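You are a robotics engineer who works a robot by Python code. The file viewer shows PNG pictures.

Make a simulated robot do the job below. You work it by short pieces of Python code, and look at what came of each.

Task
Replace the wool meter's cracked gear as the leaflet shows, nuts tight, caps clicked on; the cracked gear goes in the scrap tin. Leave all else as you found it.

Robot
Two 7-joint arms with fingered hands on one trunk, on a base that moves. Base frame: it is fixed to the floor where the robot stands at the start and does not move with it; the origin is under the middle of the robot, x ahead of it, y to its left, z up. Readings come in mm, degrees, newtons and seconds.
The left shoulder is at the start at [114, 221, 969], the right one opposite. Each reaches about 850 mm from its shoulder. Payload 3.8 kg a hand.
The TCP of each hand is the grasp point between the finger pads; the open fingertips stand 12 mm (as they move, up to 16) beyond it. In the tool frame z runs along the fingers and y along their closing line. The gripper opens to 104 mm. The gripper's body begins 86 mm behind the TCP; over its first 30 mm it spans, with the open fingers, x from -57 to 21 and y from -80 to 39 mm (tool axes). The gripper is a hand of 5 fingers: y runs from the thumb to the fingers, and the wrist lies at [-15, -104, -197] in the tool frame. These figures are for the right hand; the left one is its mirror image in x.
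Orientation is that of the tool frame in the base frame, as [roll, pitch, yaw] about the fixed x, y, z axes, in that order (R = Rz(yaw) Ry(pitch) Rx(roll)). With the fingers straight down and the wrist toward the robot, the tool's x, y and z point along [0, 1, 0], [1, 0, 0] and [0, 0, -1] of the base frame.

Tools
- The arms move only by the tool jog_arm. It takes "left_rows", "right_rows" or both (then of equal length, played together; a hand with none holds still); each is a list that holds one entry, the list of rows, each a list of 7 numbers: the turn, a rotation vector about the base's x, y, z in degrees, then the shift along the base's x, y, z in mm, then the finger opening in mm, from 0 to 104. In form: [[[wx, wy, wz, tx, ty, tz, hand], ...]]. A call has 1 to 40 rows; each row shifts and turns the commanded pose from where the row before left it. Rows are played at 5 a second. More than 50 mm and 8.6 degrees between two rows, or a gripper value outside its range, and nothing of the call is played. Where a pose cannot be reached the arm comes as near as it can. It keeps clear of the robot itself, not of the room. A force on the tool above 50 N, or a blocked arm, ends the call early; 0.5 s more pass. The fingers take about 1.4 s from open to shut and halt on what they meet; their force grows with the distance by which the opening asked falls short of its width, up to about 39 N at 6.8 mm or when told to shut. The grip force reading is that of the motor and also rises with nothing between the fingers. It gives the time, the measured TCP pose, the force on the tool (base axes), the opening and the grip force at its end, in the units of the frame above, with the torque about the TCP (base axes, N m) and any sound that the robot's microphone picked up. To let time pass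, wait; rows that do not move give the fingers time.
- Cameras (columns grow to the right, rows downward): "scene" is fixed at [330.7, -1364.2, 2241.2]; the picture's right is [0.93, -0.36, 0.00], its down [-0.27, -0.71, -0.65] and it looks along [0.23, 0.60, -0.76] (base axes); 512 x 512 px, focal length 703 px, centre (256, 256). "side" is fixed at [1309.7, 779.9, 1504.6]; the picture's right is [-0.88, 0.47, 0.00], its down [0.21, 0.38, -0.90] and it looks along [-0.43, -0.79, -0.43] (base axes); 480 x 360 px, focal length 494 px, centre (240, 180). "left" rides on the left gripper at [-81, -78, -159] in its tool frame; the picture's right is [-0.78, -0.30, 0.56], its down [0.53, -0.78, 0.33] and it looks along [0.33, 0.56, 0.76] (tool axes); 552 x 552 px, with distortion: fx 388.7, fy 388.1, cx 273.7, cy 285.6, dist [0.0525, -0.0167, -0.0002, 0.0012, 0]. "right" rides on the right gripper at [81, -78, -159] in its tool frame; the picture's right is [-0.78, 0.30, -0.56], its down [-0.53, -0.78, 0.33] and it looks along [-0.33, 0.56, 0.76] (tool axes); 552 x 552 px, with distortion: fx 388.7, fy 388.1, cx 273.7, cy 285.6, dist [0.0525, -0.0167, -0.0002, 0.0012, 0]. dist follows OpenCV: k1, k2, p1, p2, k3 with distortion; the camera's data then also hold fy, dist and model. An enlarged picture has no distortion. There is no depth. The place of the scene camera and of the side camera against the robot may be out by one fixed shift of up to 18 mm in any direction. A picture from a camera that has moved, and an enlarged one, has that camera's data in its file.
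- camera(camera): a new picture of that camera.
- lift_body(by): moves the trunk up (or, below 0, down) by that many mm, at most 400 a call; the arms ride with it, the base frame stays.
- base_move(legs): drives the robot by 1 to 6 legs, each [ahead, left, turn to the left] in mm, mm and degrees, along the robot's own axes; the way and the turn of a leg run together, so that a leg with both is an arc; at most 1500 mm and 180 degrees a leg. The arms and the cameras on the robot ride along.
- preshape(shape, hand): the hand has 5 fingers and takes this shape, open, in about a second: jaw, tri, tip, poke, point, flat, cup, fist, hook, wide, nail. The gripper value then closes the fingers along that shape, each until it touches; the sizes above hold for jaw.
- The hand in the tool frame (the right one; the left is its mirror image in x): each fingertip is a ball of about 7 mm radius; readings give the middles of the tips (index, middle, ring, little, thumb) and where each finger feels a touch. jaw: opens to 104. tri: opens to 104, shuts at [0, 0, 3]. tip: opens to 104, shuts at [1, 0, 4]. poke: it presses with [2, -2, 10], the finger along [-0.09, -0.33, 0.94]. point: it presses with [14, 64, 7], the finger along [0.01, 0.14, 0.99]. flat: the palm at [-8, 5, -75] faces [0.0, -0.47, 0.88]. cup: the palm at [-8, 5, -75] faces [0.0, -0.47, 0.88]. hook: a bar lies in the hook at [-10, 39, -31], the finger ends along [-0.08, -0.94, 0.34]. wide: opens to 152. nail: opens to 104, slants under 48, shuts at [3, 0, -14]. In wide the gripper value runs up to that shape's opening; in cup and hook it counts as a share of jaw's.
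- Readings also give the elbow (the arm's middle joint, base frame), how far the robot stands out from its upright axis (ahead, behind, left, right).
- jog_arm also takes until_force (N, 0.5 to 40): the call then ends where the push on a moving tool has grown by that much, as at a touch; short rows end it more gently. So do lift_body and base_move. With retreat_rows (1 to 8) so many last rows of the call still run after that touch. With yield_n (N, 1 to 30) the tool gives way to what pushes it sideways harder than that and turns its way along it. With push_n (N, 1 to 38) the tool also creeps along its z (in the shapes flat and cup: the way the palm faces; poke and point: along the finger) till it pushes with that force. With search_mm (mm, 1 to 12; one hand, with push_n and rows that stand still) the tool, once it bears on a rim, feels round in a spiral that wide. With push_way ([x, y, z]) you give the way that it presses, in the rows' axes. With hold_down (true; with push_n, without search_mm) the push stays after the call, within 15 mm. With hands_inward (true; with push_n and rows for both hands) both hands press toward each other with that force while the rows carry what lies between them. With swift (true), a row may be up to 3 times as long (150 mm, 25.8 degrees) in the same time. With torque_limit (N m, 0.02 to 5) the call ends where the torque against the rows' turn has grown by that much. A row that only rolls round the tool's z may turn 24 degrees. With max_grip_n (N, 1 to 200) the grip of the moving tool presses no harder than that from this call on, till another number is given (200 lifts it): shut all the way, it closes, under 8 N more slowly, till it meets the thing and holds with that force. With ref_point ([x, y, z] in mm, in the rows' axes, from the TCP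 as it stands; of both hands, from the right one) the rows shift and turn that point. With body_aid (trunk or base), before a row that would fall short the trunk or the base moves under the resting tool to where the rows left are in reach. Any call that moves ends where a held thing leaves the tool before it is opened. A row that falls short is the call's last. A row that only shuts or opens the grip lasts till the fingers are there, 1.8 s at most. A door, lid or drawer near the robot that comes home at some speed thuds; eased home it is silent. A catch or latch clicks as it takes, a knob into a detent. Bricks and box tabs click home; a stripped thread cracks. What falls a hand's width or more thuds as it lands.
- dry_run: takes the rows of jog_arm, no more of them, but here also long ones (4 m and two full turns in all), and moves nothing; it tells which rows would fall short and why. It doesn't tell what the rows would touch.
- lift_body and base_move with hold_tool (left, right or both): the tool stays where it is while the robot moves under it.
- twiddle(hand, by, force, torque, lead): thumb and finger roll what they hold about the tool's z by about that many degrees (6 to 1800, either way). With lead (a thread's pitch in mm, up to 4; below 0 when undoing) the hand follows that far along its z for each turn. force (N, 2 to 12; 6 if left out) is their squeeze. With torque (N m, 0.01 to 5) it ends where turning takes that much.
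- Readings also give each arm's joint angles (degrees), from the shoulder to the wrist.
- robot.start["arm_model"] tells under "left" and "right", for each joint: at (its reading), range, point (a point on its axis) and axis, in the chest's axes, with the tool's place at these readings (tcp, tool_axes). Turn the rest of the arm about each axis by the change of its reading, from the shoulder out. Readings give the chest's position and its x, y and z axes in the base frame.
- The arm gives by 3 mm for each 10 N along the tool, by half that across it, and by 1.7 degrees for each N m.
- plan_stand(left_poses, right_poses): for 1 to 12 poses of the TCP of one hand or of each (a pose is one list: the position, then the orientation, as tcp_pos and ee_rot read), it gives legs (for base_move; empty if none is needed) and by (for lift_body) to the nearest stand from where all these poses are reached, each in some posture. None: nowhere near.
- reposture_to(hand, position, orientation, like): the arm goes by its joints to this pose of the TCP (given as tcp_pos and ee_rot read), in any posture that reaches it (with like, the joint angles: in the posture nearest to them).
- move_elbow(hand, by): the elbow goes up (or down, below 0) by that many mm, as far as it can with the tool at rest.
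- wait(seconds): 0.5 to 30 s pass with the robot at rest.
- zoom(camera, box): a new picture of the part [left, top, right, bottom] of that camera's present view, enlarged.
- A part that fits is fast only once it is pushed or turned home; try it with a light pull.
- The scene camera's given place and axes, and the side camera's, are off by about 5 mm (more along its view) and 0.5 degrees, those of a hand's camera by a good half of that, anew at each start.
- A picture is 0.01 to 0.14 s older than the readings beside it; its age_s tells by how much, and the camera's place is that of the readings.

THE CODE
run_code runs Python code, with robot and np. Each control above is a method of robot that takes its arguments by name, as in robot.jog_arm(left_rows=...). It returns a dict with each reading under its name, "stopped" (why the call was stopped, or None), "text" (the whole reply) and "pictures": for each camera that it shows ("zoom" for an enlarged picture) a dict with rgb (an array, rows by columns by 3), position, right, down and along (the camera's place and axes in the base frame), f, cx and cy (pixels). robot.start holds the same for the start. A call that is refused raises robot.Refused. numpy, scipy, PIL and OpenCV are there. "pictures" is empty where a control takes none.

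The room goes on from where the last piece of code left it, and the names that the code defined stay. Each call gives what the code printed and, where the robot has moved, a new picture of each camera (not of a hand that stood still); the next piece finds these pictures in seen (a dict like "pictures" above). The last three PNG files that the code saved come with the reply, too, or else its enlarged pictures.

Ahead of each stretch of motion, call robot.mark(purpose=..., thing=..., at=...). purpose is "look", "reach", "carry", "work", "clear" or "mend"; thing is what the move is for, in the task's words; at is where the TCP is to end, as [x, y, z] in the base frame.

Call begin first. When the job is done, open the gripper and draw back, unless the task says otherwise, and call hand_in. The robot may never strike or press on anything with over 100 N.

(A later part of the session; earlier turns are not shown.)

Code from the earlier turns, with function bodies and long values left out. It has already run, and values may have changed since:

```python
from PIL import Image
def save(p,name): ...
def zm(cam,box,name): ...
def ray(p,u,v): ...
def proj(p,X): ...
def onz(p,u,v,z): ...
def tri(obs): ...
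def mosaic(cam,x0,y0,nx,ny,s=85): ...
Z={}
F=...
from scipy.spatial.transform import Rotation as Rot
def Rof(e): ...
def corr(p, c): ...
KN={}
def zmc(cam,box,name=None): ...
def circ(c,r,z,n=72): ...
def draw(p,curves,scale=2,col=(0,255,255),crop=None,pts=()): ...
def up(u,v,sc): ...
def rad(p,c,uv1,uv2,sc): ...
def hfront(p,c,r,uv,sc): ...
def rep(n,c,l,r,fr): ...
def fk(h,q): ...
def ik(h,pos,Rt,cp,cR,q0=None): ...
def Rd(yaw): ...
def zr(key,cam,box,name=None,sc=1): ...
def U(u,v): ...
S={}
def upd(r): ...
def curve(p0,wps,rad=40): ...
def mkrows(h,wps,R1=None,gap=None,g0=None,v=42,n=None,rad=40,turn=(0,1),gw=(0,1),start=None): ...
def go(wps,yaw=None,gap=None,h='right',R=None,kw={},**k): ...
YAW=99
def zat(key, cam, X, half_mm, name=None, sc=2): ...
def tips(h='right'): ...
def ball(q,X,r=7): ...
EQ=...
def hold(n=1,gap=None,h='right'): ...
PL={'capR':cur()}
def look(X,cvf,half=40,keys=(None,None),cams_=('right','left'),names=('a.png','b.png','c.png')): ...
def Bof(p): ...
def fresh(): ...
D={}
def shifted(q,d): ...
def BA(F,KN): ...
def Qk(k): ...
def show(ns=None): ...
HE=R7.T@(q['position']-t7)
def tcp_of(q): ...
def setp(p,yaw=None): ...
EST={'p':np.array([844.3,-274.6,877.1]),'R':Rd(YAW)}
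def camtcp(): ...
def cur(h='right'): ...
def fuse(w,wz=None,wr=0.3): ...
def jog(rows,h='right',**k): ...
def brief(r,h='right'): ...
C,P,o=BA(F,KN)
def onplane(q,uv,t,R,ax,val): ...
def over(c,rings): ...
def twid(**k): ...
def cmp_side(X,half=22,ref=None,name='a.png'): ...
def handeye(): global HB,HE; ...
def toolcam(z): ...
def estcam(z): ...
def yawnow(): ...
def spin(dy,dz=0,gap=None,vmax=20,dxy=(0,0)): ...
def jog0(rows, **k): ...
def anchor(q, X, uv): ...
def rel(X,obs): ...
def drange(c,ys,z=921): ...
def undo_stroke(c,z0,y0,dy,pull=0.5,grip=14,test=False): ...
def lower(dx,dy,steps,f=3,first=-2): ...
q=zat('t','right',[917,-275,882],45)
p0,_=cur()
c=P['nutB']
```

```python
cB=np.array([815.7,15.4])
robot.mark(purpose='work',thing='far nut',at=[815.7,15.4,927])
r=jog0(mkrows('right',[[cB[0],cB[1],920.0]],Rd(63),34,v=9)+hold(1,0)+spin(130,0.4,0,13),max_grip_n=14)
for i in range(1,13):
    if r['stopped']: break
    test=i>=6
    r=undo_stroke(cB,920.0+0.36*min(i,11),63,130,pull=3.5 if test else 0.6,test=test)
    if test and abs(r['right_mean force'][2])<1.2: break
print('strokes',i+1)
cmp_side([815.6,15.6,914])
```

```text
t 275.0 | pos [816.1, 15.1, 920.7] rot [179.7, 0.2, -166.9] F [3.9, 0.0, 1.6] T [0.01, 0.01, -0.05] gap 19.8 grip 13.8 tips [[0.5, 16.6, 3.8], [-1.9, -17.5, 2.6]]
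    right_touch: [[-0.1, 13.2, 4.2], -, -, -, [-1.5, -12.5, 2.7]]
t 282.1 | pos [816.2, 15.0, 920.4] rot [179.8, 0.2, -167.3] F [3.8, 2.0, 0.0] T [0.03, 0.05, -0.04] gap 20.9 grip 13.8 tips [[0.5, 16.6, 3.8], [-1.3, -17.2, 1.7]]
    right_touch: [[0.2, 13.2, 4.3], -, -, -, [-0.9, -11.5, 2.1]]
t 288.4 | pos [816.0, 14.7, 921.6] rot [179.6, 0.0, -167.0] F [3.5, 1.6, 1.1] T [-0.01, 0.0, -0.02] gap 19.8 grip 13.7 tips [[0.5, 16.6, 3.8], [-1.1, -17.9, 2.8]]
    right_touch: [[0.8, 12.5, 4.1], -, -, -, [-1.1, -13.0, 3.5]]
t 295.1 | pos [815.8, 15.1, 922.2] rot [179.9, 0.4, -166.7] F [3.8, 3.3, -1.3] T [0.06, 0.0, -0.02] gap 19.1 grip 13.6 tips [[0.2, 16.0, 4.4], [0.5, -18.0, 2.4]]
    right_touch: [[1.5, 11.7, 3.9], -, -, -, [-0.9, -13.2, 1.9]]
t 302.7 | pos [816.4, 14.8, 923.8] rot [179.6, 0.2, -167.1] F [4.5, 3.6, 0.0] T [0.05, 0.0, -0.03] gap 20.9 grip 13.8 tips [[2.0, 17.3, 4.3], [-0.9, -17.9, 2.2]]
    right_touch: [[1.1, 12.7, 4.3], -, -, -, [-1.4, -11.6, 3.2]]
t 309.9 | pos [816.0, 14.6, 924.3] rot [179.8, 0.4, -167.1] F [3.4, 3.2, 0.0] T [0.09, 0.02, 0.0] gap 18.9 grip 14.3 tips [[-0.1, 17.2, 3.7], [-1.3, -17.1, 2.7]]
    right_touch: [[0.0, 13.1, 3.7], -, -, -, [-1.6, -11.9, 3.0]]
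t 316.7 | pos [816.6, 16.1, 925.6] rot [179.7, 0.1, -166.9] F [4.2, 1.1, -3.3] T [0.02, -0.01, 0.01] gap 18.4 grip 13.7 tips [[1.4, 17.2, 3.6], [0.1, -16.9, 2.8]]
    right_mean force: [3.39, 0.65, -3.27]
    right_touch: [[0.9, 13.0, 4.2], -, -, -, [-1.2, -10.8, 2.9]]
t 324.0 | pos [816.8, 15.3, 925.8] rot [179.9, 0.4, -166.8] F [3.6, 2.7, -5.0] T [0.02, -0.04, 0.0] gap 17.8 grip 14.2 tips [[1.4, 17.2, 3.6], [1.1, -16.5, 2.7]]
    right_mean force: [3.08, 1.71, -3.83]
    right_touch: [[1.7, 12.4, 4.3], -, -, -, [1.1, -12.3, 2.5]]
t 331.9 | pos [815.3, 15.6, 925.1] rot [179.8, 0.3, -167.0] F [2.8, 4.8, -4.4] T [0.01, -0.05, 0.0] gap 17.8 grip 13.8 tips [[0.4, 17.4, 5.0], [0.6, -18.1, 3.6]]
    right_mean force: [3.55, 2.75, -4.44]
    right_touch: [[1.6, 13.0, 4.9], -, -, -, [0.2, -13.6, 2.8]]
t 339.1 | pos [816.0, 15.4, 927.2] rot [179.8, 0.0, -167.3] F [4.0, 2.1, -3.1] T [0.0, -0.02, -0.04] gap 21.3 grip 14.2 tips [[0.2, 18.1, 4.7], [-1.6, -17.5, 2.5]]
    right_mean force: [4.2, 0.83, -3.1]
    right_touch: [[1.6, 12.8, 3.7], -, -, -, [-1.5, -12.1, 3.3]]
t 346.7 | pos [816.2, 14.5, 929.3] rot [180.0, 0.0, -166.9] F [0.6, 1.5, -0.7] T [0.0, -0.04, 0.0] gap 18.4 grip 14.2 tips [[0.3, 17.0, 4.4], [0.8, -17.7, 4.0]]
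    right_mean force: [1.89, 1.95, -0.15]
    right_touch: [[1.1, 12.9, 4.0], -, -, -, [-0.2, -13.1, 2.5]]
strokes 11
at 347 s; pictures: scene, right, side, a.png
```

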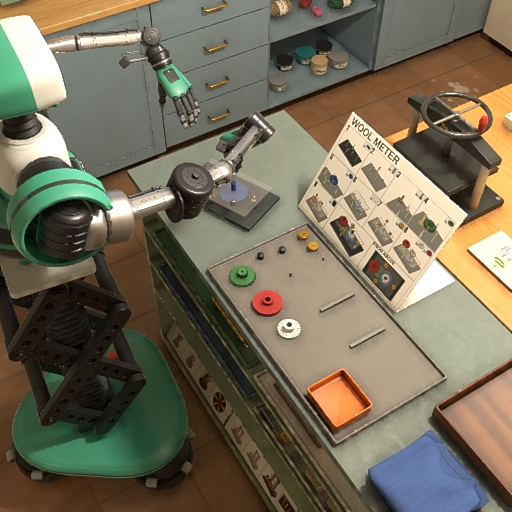

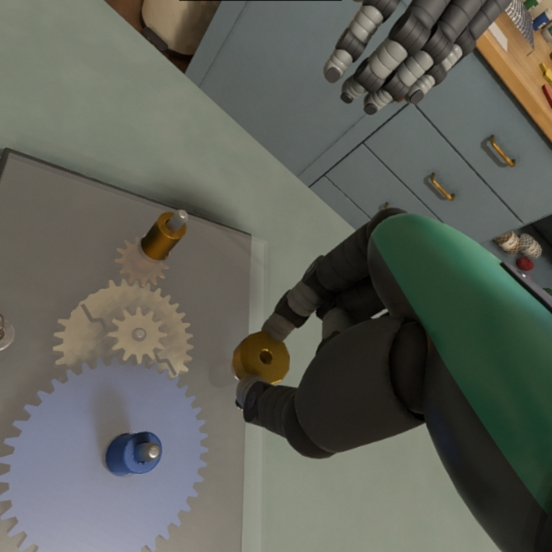

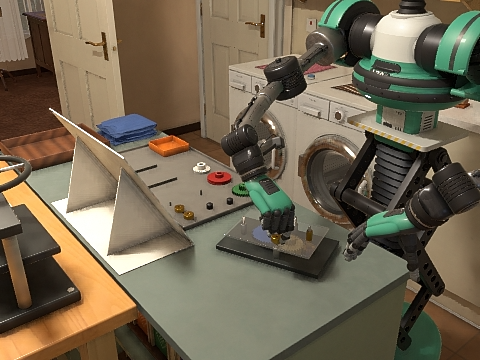

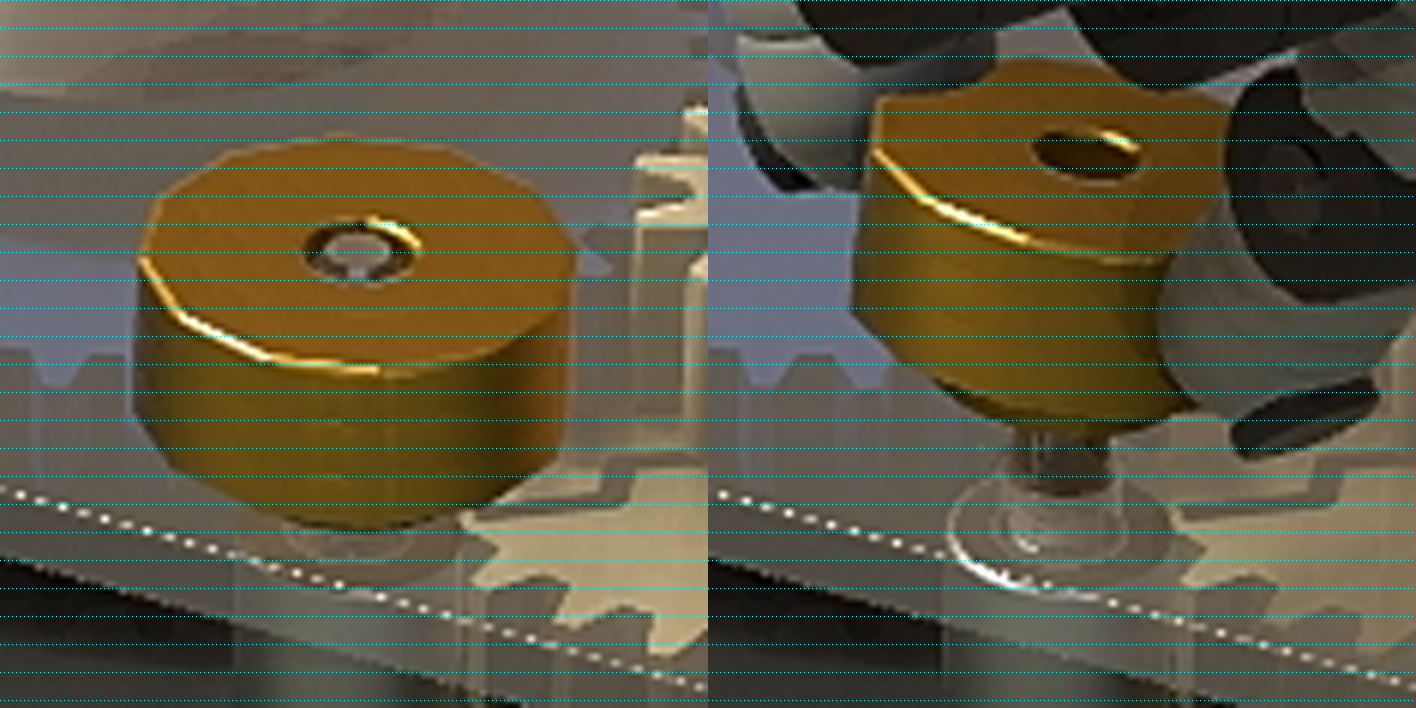

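```python
robot.mark(purpose='carry',thing='third nut',at=[929.5,-338.8,880])
r=jog([[0,0,0,1.1,0.5,0,0],[0,0,0,0.3,0,1,0]]+[[0,0,0,0,0,z,0] for z in (2,4,5,5)],until_force=7)
p0,_=cur();c=P['peg3']
if not r['stopped']:
    rows=mkrows('right',[[p0[0],p0[1],985],[c[0]+0.3,c[1]-0.5,950],[c[0]+0.3,c[1]-0.5,899]],Rd(YAW),rad=30,turn=(0.05,0.9))
    r=jog(rows+hold(2))
    qq=look([c[0],c[1],885],[circ(c,2.5,877),circ(c,13.3,899),circ(c,3.3,899)],30,cams_=('right','left','side'))
```

```text
t 348.4 | pos [816.0, 14.4, 946.6] rot [-180.0, 0.1, -167.2] F [-0.4, 0.4, 0.3] T [-0.01, 0.01, 0.01] gap 19.2 grip 7.0 tips [[0.3, 17.0, 4.4], [1.1, -19.3, 3.2]]
    right_touch: [[1.6, 12.2, 4.2], -, -, -, [-0.3, -12.3, 2.6]]
   est [816.71  15.31 944.65] meas [815.54  13.55 946.3 ] rot [-180.      0.03 -167.06]
t 352.3 | pos [930.6, -340.9, 901.7] rot [-179.9, 0.1, 99.0] F [-0.1, -0.3, 0.1] T [0.02, -0.02, 0.02] gap 19.1 grip 6.6 tips [[0.3, 17.0, 4.4], [0.2, -17.6, 3.1]]
    right_mean force: [0.16, -0.26, -0.61]
    right_touch: [[-0.2, 11.8, 4.3], -, -, -, [-1.0, -13.4, 2.7]]
   est [ 929.67 -339.17  899.56] meas [ 930.34 -340.01  901.23] rot [-179.97    0.03   99.  ]
at 352 s; pictures: scene, right, side, a.png, b.png, c.png
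```

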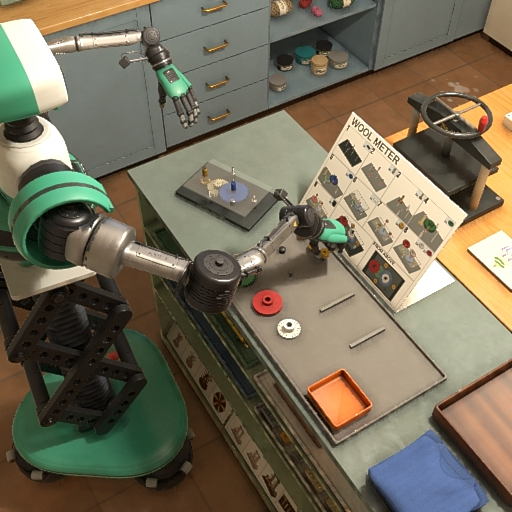

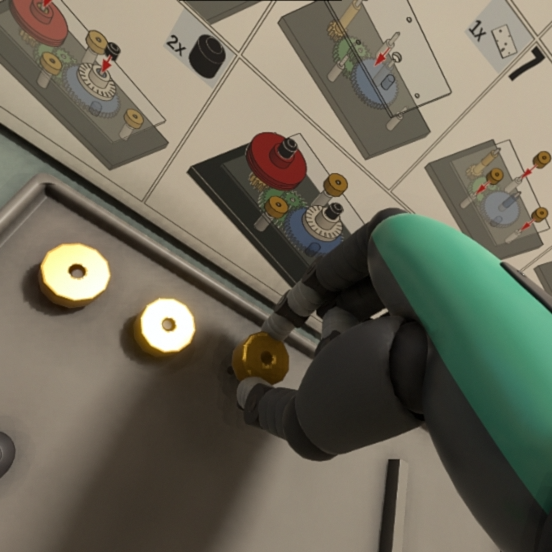

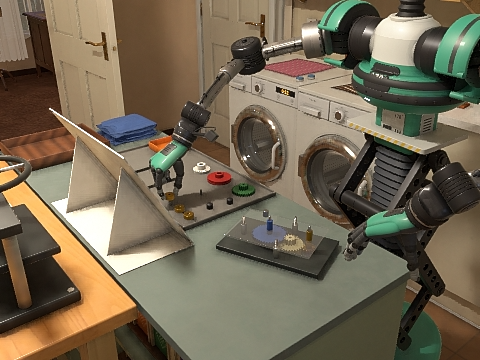

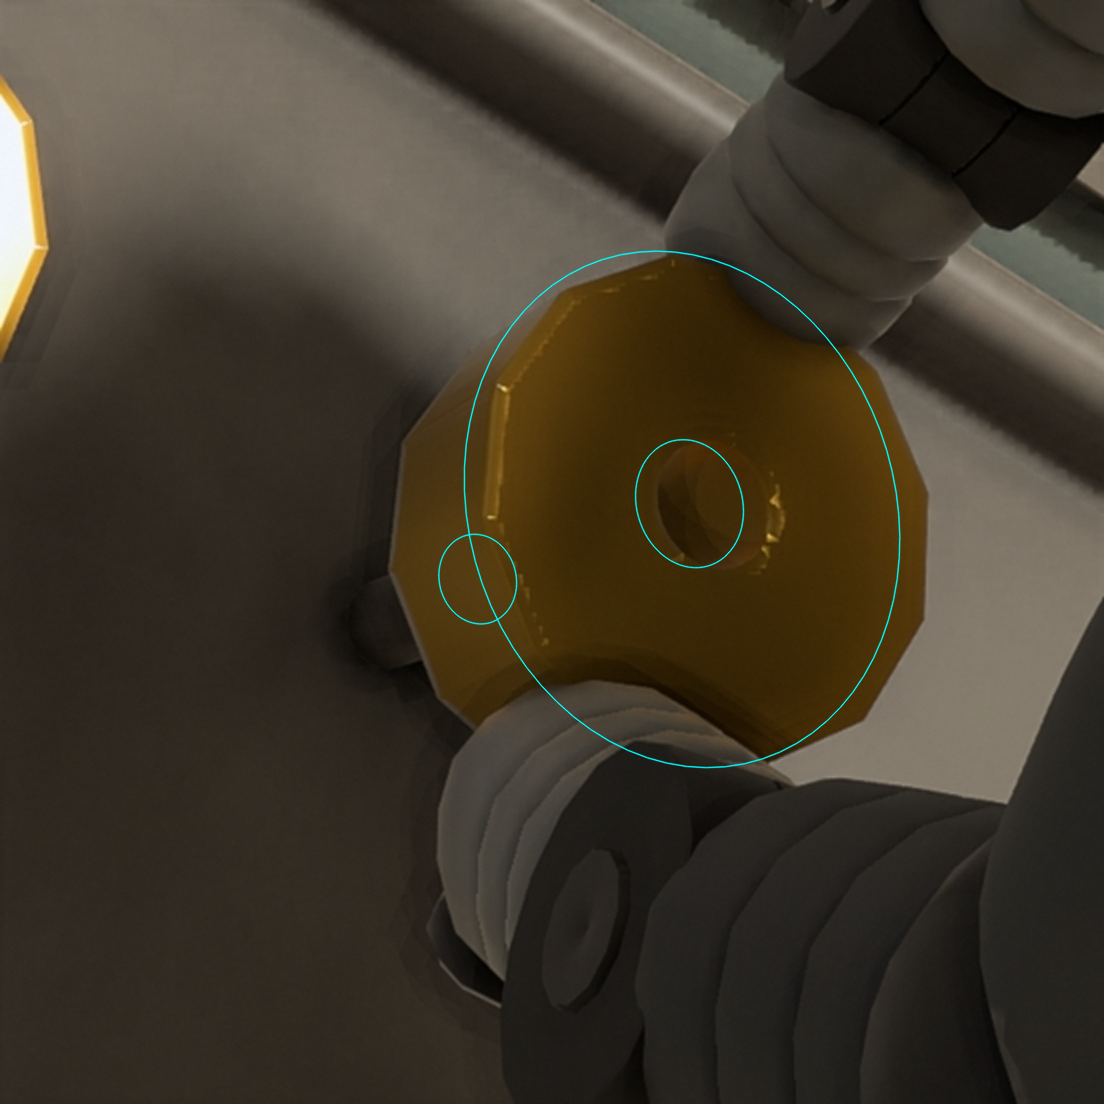

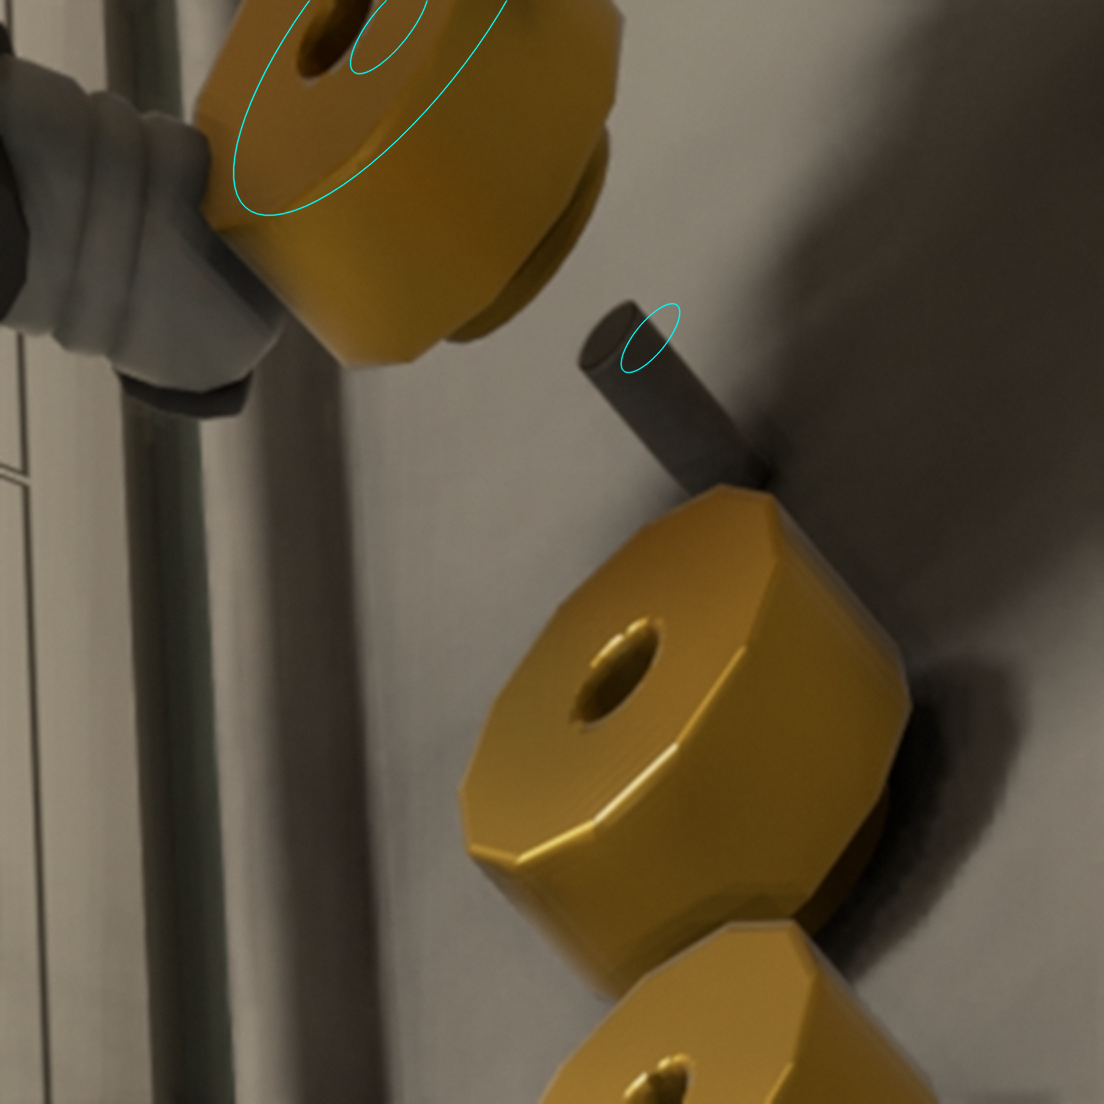

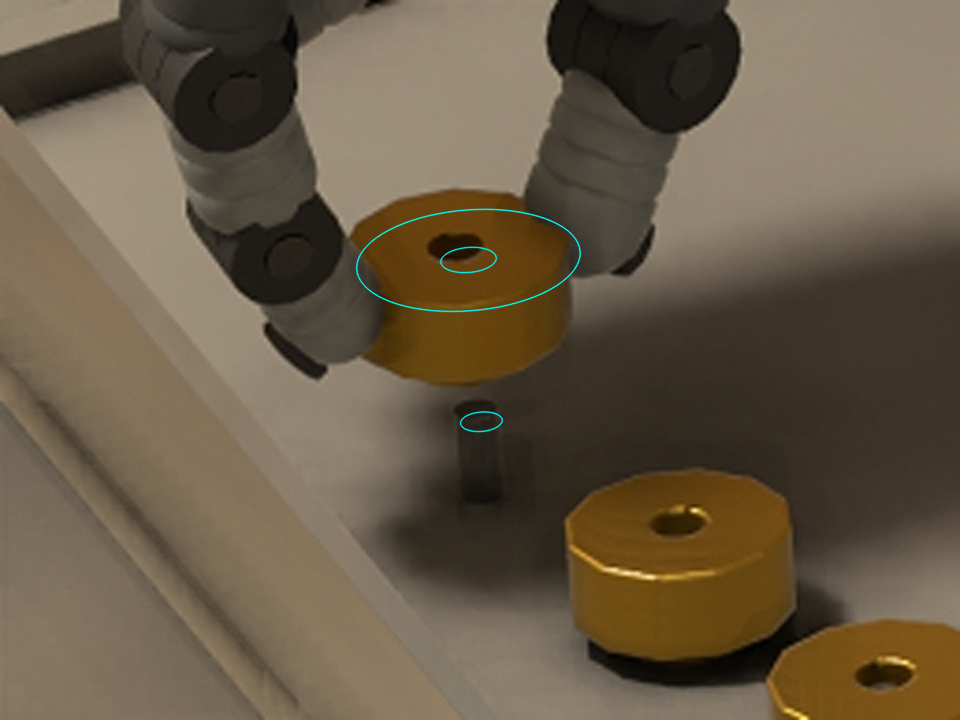

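```python
d=rel(P['peg3'],[(qq[1],(609,336),(335,27)),(qq[2],(475,410),(454,247))])
d2=rel(P['peg3'],[(qq[1],(609,336),(526,234)),(qq[2],(475,410),(465,366))])
q=anchor(qq[0],[P['peg3'][0],P['peg3'][1],865.5],U(388,622))
print('right',[onz(q,*U(712,506),z)-P['peg3'] for z in (899,900.5,902)])
```

```text
held - target [ 0.88 -0.38 22.18] res [0.02 0.02]
held - target [ 0.5  -0.88  6.34] res [0.54 0.54]
right [array([ 0.8 , -0.47, 22.08]), array([-0.05,  0.16, 23.58]), array([-0.9 ,  0.79, 25.08])]
at 352 s; pictures: none, as the robot has not moved
```

```python
r=lower(-0.9,0.8,[2]*7+[1.2]*6)
qq=look([929,-338,878],[circ(P['peg3'],2.5,865.5),circ(P['peg3'],3.3,881)],22,cams_=('side',))
```

```text
t 354.1 | pos [929.5, -340.0, 893.7] rot [-179.9, 0.2, 99.0] F [0.3, -0.2, 0.9] T [0.01, -0.01, -0.02] gap 19.0 grip 8.4 tips [[0.8, 15.7, 3.8], [-1.0, -18.5, 3.2]]
    right_touch: [[0.8, 12.2, 3.9], -, -, -, [-0.1, -14.3, 3.3]]
    stopped in row 6 (right hand): the force on the tool changed by as much as was asked; the commanded pose now lies on the row's line, as far along as the tool got
   est [ 929.31 -339.01  893.56] meas [ 929.31 -339.01  893.56] rot [-179.95    0.08   99.  ]
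at 354 s; pictures: scene, right, side, a.png
```

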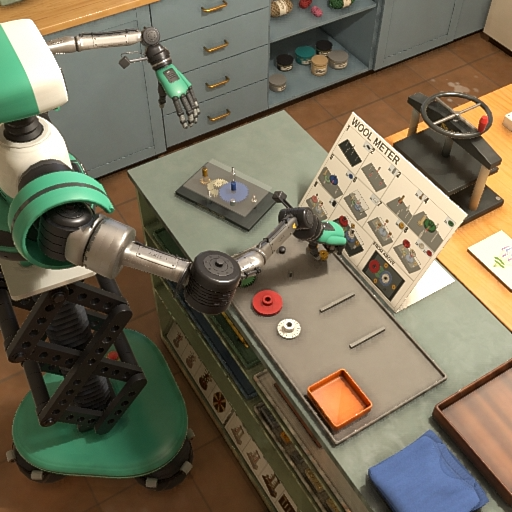

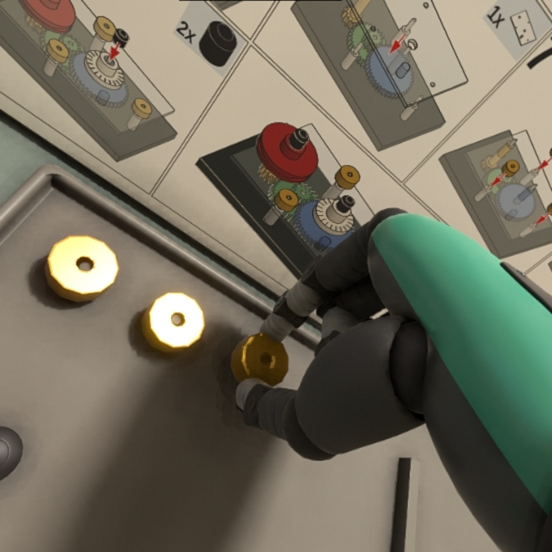

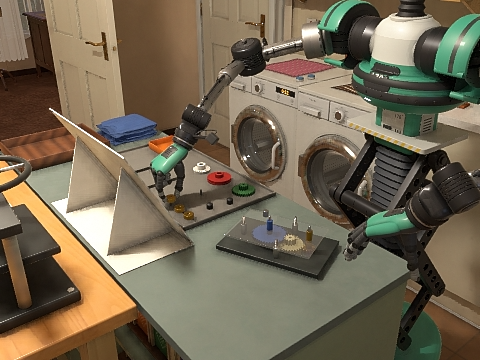

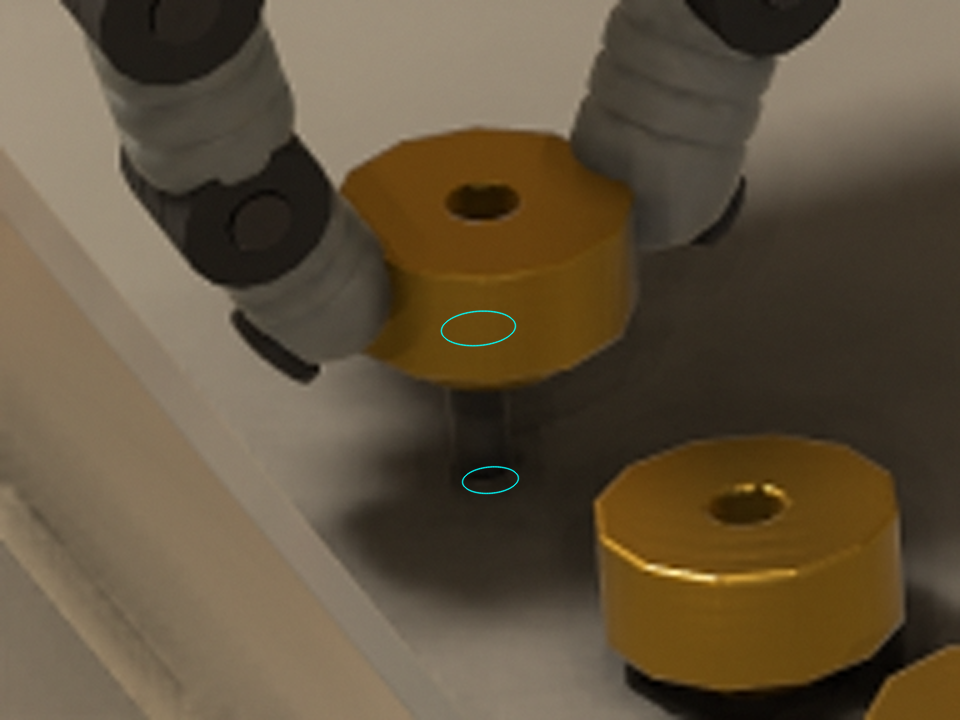

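```python
qs=qq[0]
ql=zat('tl','left',[929,-330,882],22);Image.fromarray(draw(ql,[circ(P['peg3'],2.5,865.5),circ(P['peg3'],2.5,877),circ(P['peg3'],3.3,892.7)],2)).save('a.png')
qr=zat('t','right',[925,-318,882],45);Image.fromarray(draw(qr,[circ(P['peg3'],3.3,892.7),circ(P['peg2'],3.3,881)],2)).save('b.png')
```

```text
at 354 s; pictures: a.png, b.png
```

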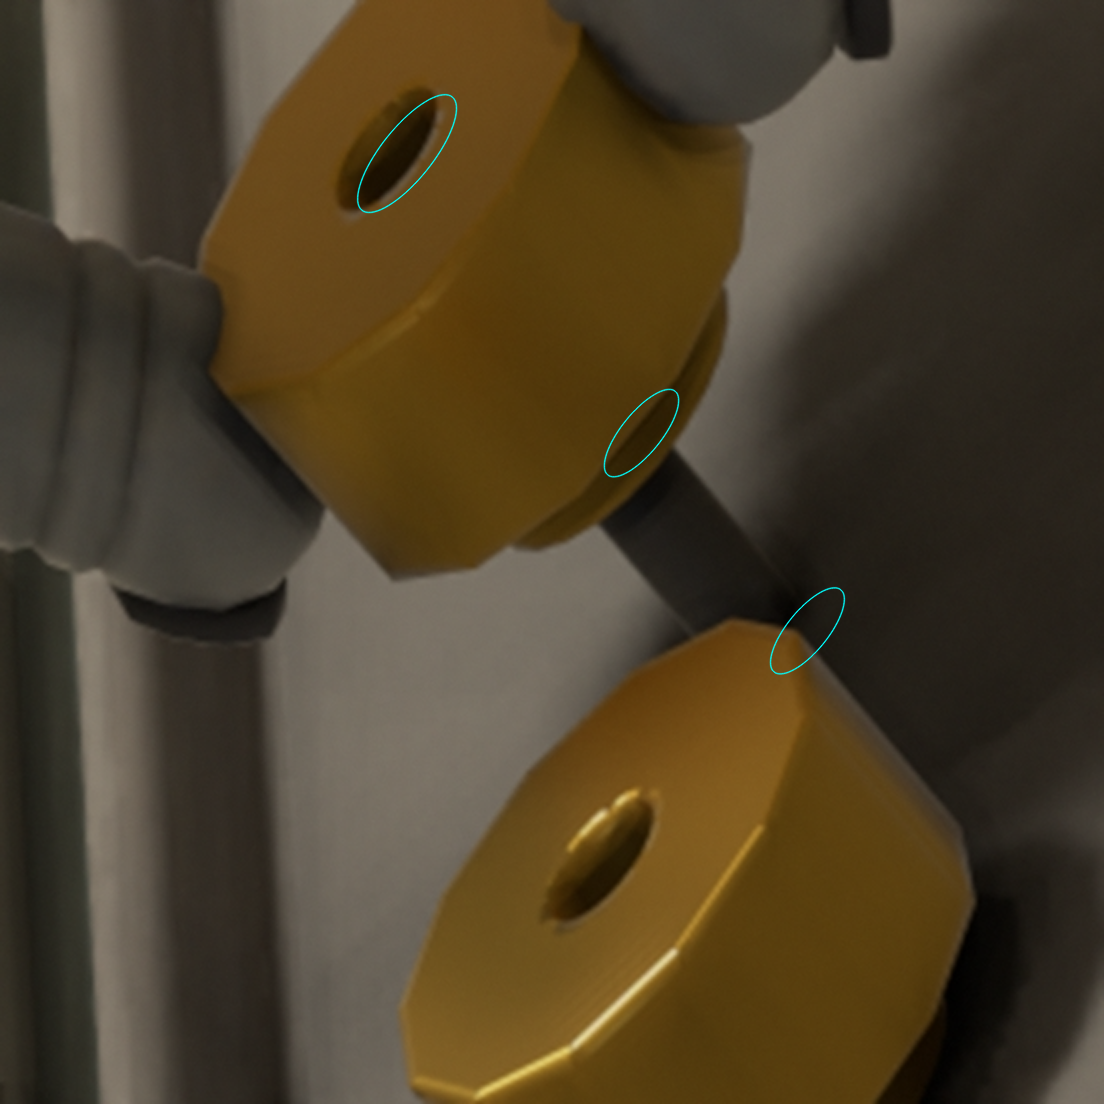

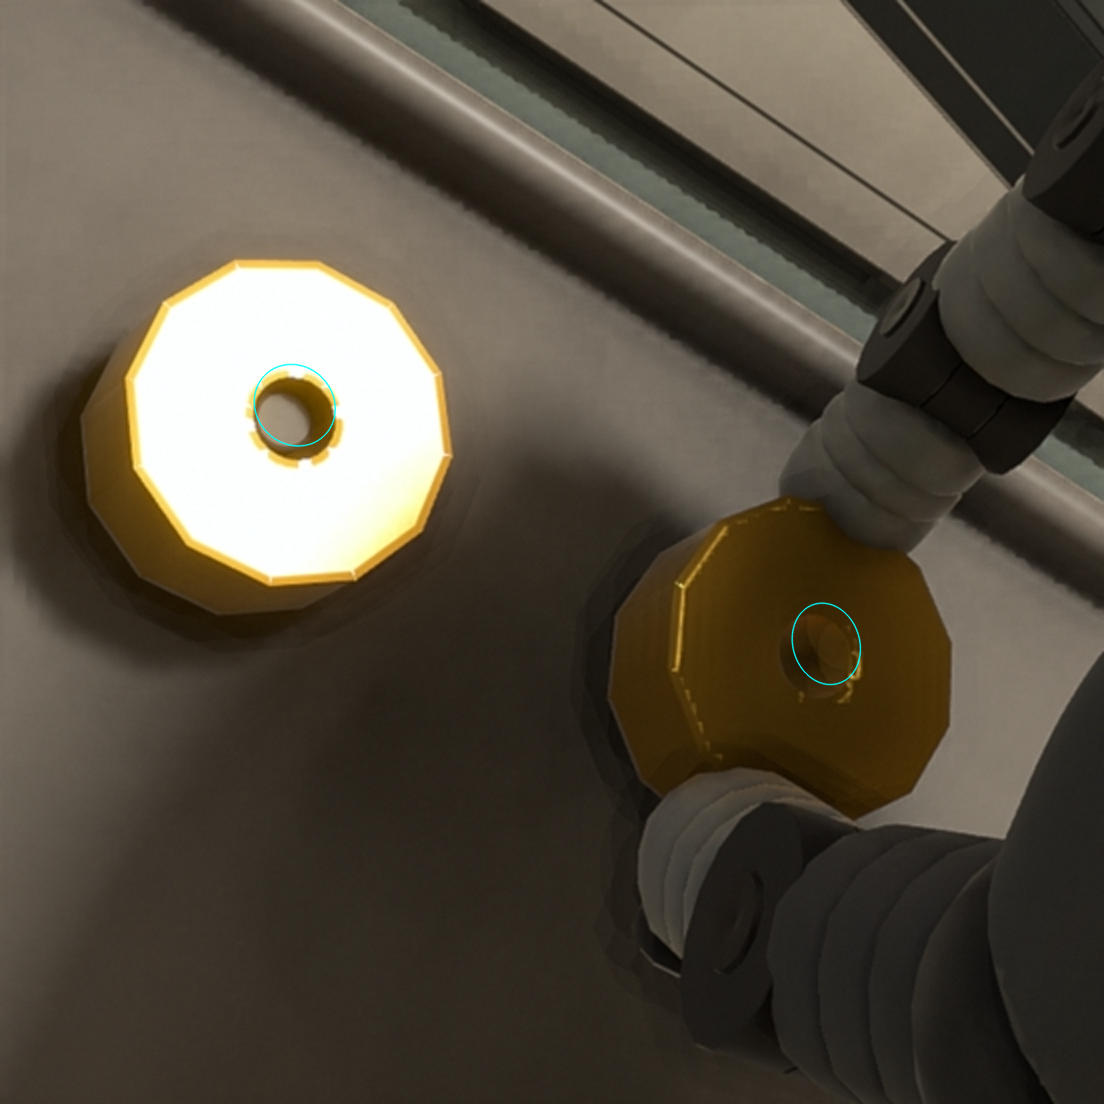

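```python
r=jog([[0,0,0,0.5,0.35,0,0]]*2+[[0,0,0,0,0,0,0]]+[[0,0,0,0,0,-1,0]]*2+[[0,0,0,0,0,-2,0]]*4+[[0,0,0,0,0,-1,0]]*4,until_force=3)
qq=look([929,-338,878],[circ(P['peg3'],2.5,865.5),circ(P['peg3'],3.3,881)],22,cams_=('side',))
```

```text
t 357.4 | pos [929.6, -338.2, 881.7] rot [-179.9, 0.2, 99.0] F [1.6, -1.5, 0.3] T [-0.01, -0.01, 0.01] gap 20.3 grip 8.9 tips [[-0.1, 16.7, 4.5], [-1.0, -18.5, 3.2]]
    right_touch: [[0.5, 12.2, 4.7], -, -, -, [0.1, -13.3, 3.2]]
    stopped in row 13 (right hand): the force on the tool changed by as much as was asked; the commanded pose now lies on the row's line, as far along as the tool got
   est [ 929.87 -338.21  882.07] meas [ 929.87 -338.21  882.07] rot [-179.93    0.12   99.  ]
at 357 s; pictures: scene, right, side, a.png
```

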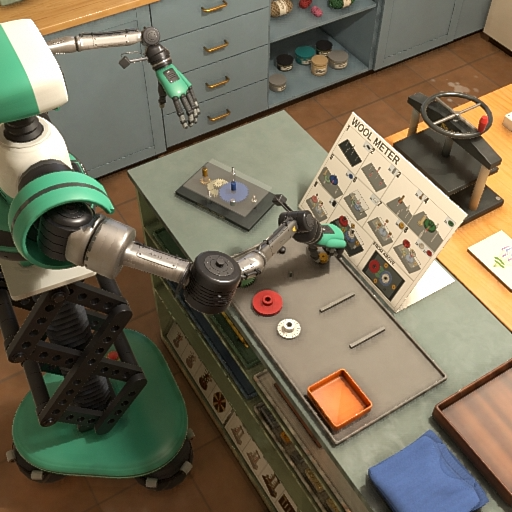

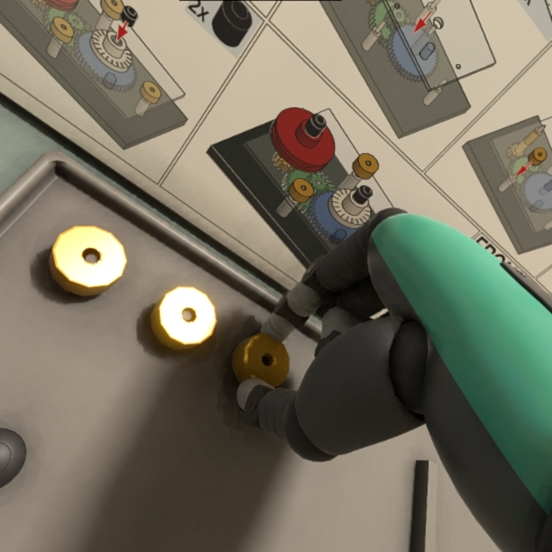

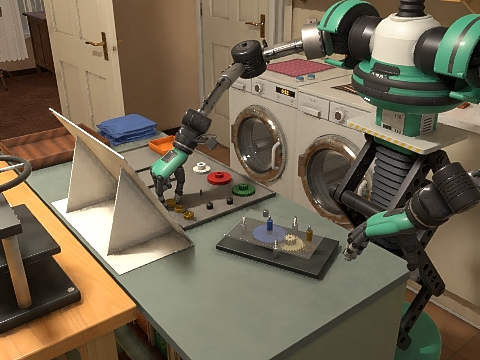

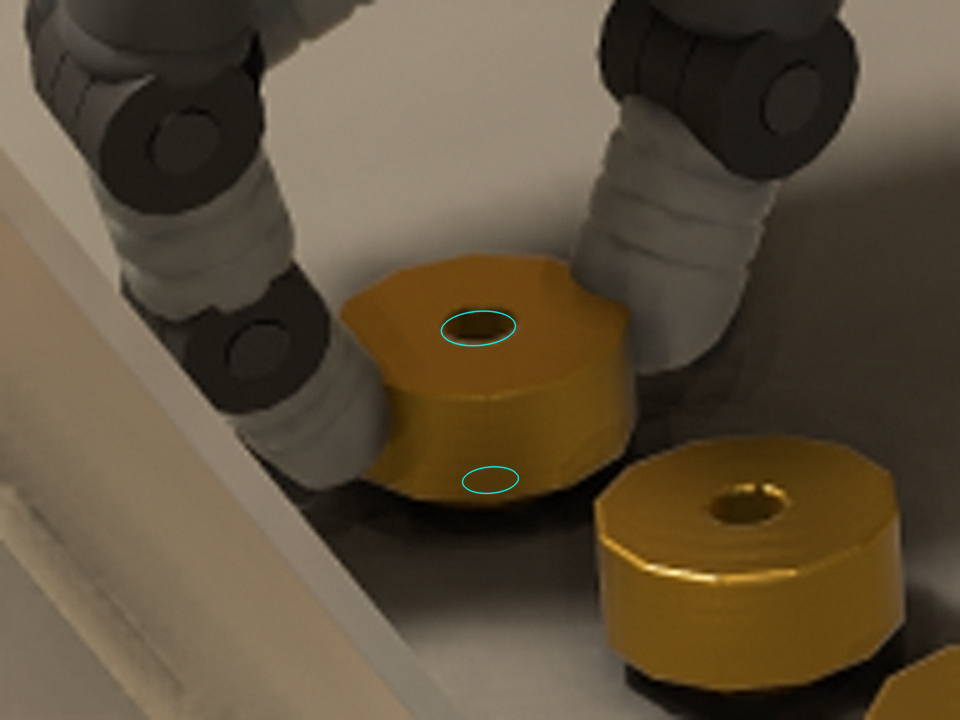

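```python
EST['R']=Rd(99);PL['nutB']=cur()
F['nutB']+=[('r12',*U(683,377)),('r13',*U(80,365))];F['nutA']+=[('r12',*U(130,444)),('r13',*U(742,703))];F['nutC']+=[('r12',*U(743,959)),('r13',*U(672,95))]
F['pin']+=[('r12',*U(394,429)),('r13',*U(379,641))];F['pinR']+=[('r12',*U(352,55)),('r13',*U(309,912))];F['pinD']+=[('r12',*U(615,562)),('r13',*U(596,297))];F['knob']+=[('r12',*U(396,893)),('r13',*U(825,351))]
EQ.append(('pinR','pinD'))
C,P,o=BA(F,KN);print(o.cost);handeye();print(HE);print(C,D['g6'],D['g7'])
O=(P['nutA']+P['nutB'])/2;uu=P['nutC']-O;uu[2]=0;uu/=np.linalg.norm(uu);vv=np.cross([0,0,1],uu)
def muv(X): return np.array([(X-O)@uu,(X-O)@vv,X[2]])
for n in ['nutA','nutB','nutC','pin','pinR','pinD','knob','c1','c2','c3','c4']: print(n,P[n],muv(P[n]))
def W(u,v,z): X=O+u*uu+v*vv;X[2]=z;return X
q=zat('sp','side',[780,-30,905],150);qs=q
q2=zat('spc','scene',[780,-30,905],135)
for z,nm,qx in[(906,'a.png',qs),(906,'b.png',q2)]:
    Image.fromarray(draw(qx,[np.array([W(u,v,z) for u,v in[(-79,-67),(124,-67),(124,67),(-79,67),(-79,-67)]])],3)).save(nm)
```

```text
63.875625340049105
[  78.75  -77.47 -154.02]
{'scene': array([  0.1 ,   0.48,   0.16,   4.44, -15.78,   5.15]), 'side': array([ -0.08,  -0.32,   0.47,  -1.94,   2.51, -12.13]), 'right': array([ 0.33,  0.15, -0.24, -1.37,  1.82,  3.63]), 'left': array([ 0.29,  0.1 , -0.1 ,  0.47, -1.7 , -3.53])} [-0.84  0.7  -0.05  0.01  0.01 -0.07] [-0.76  0.34  0.19 -0.02  0.03  0.01]
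nutA [724.85 -45.76 921.55] [  0.05 -54.95 921.55]
nutB [816.23  15.31 921.64] [ -0.05  54.95 921.64]
nutC [ 831.47 -106.6   921.55] [109.83  -0.   921.55]
pin [765.17  -6.98 898.65] [ -9.84   0.1  898.65]
pinR [740.03  30.3  940.42] [-54.81  -0.13 940.42]
pinD [793.82 -50.34 940.29] [ 42.13  -0.11 940.29]
knob [ 771.01 -105.25  921.81] [ 75.16 -49.55 921.81]
c1 [650.91  28.67 873.  ] [-102.89  -75.18  873.  ]
c2 [ 788.92 -176.04  873.  ] [143.99 -73.93 873.  ]
c3 [912.03 -94.38 872.97] [144.35  73.81 872.97]
c4 [774.54 112.49 873.17] [-104.04   74.18  873.17]
at 357 s; pictures: a.png, b.png
```

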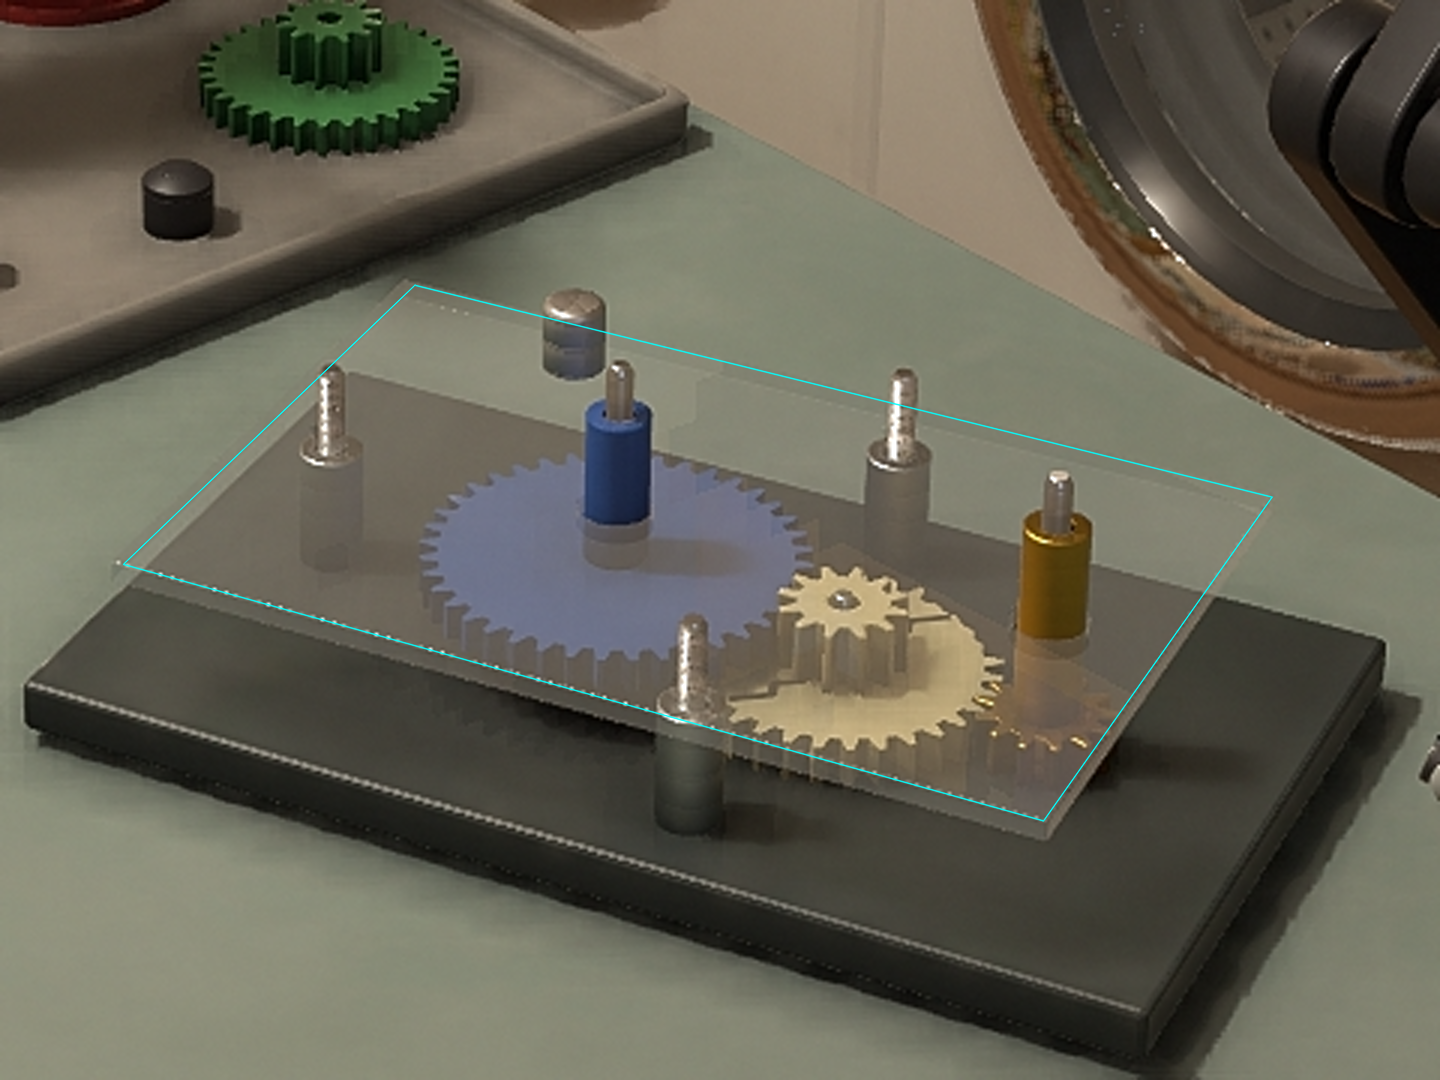

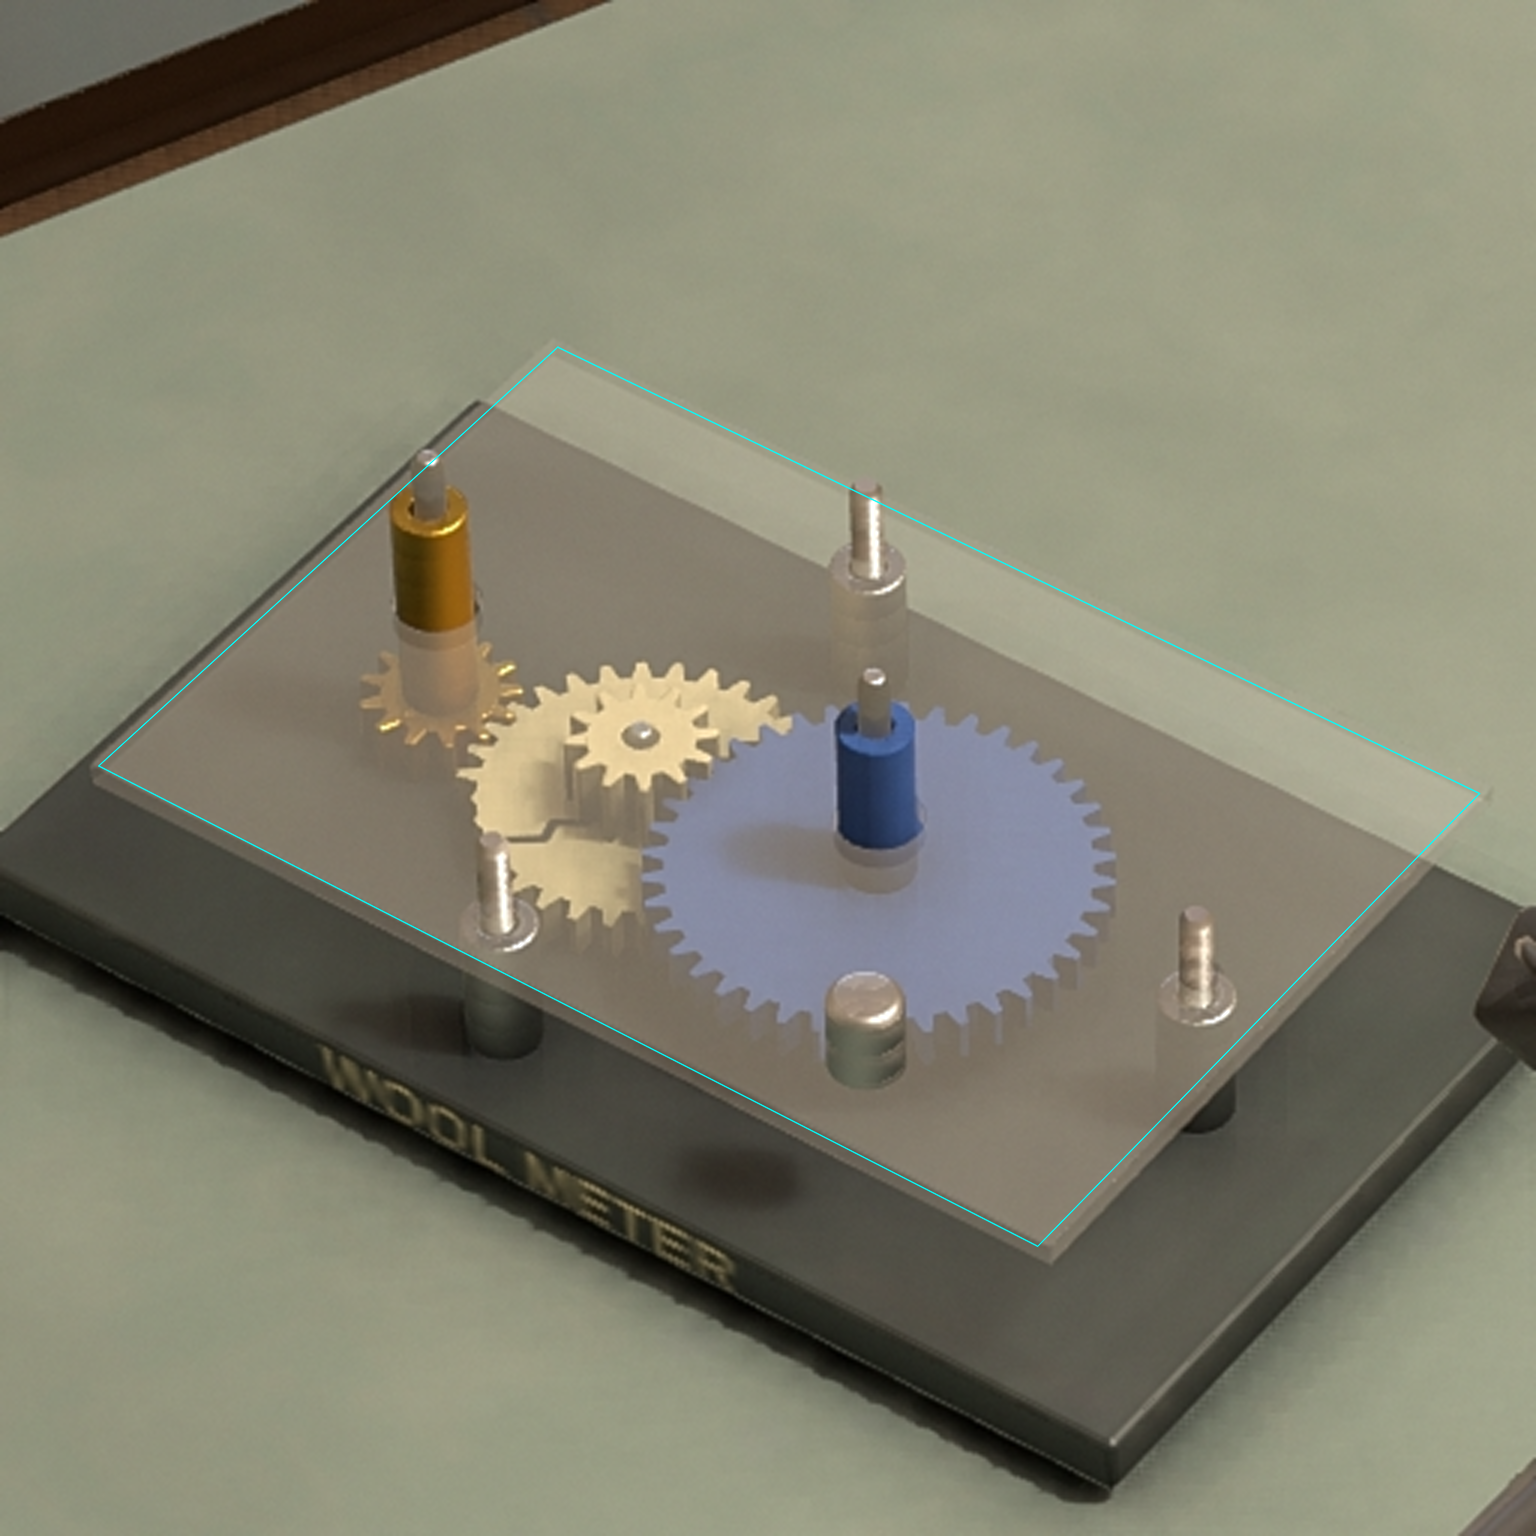

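```python
def Rt(yaw,al): return Rd(yaw)@Rot.from_euler('x',-al,degrees=True).as_matrix()
PC=np.array([0.4,-0.8,3.5])
RK=Rt(170.4,9);tk=np.array([771.0,-105.25,916.2])-RK@PC;print(tk)
RB=Rt(146,9);tb=np.array([873,-593.3,890])-RB@PC
p0,R0=cur()
def long(p0,R0,p1,R1,g): return [*Rot.from_matrix(R1@R0.T).as_rotvec(degrees=True).tolist(),*(np.array(p1)-p0).tolist(),g]
rows=[long(p0,R0,tk+[0,0,60],RK,30),long(tk+[0,0,60],RK,tk,RK,30),long(tk,RK,tk+[0,0,85],RK,0),long(tk+[0,0,85],RK,tb+[0,0,90],RB,0),long(tb+[0,0,90],RB,tb,RB,0)]
txt=robot.dry_run(right_rows=[rows])['text'];print(txt)
if txt.startswith('every'):
    robot.mark(purpose='reach',thing='knob of the clear plate',at=tk.tolist())
    r=jog(hold(1,34)+mkrows('right',[[p0[0],p0[1],945],tk+[0,0,60],tk+[0,0,20]],RK,30,g0=34,rad=35,turn=(0.15,0.92))+hold(2,30))
    c=P['knob'];qq=look([c[0],c[1],925],over(c,[(7,906),(5,921.8)]),35,cams_=('right','left','side'))
    t,R=cur();print('expected',proj(estcam(Z['tright']),c)*2)
```

```text
[ 771.43 -105.08  919.78]
every row is in reach
right fingertips at the last pose, as now bent (base frame): [[883.0, -580.0, 891.0], [874.0, -607.0, 950.0], [886.0, -620.0, 956.0], [895.0, -628.0, 961.0], [863.0, -608.0, 887.0]]
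t 361.9 | pos [770.8, -104.0, 939.3] rot [171.0, 0.1, 170.3] F [0.3, 0.3, 0.9] T [-0.01, 0.01, 0.01] gap 31.0 grip 0.1 tips [[-0.1, 22.2, 3.9], [-0.4, -22.6, 3.0]]
    right_mean force: [-0.15, -0.04, 0.16]
   est [ 771.13 -104.97  939.6 ] meas [ 770.23 -104.63  939.04] rot [171.     0.03 170.37]
expected [[511.36 574.01]]
at 362 s; pictures: scene, right, side, a.png, b.png, c.png
```

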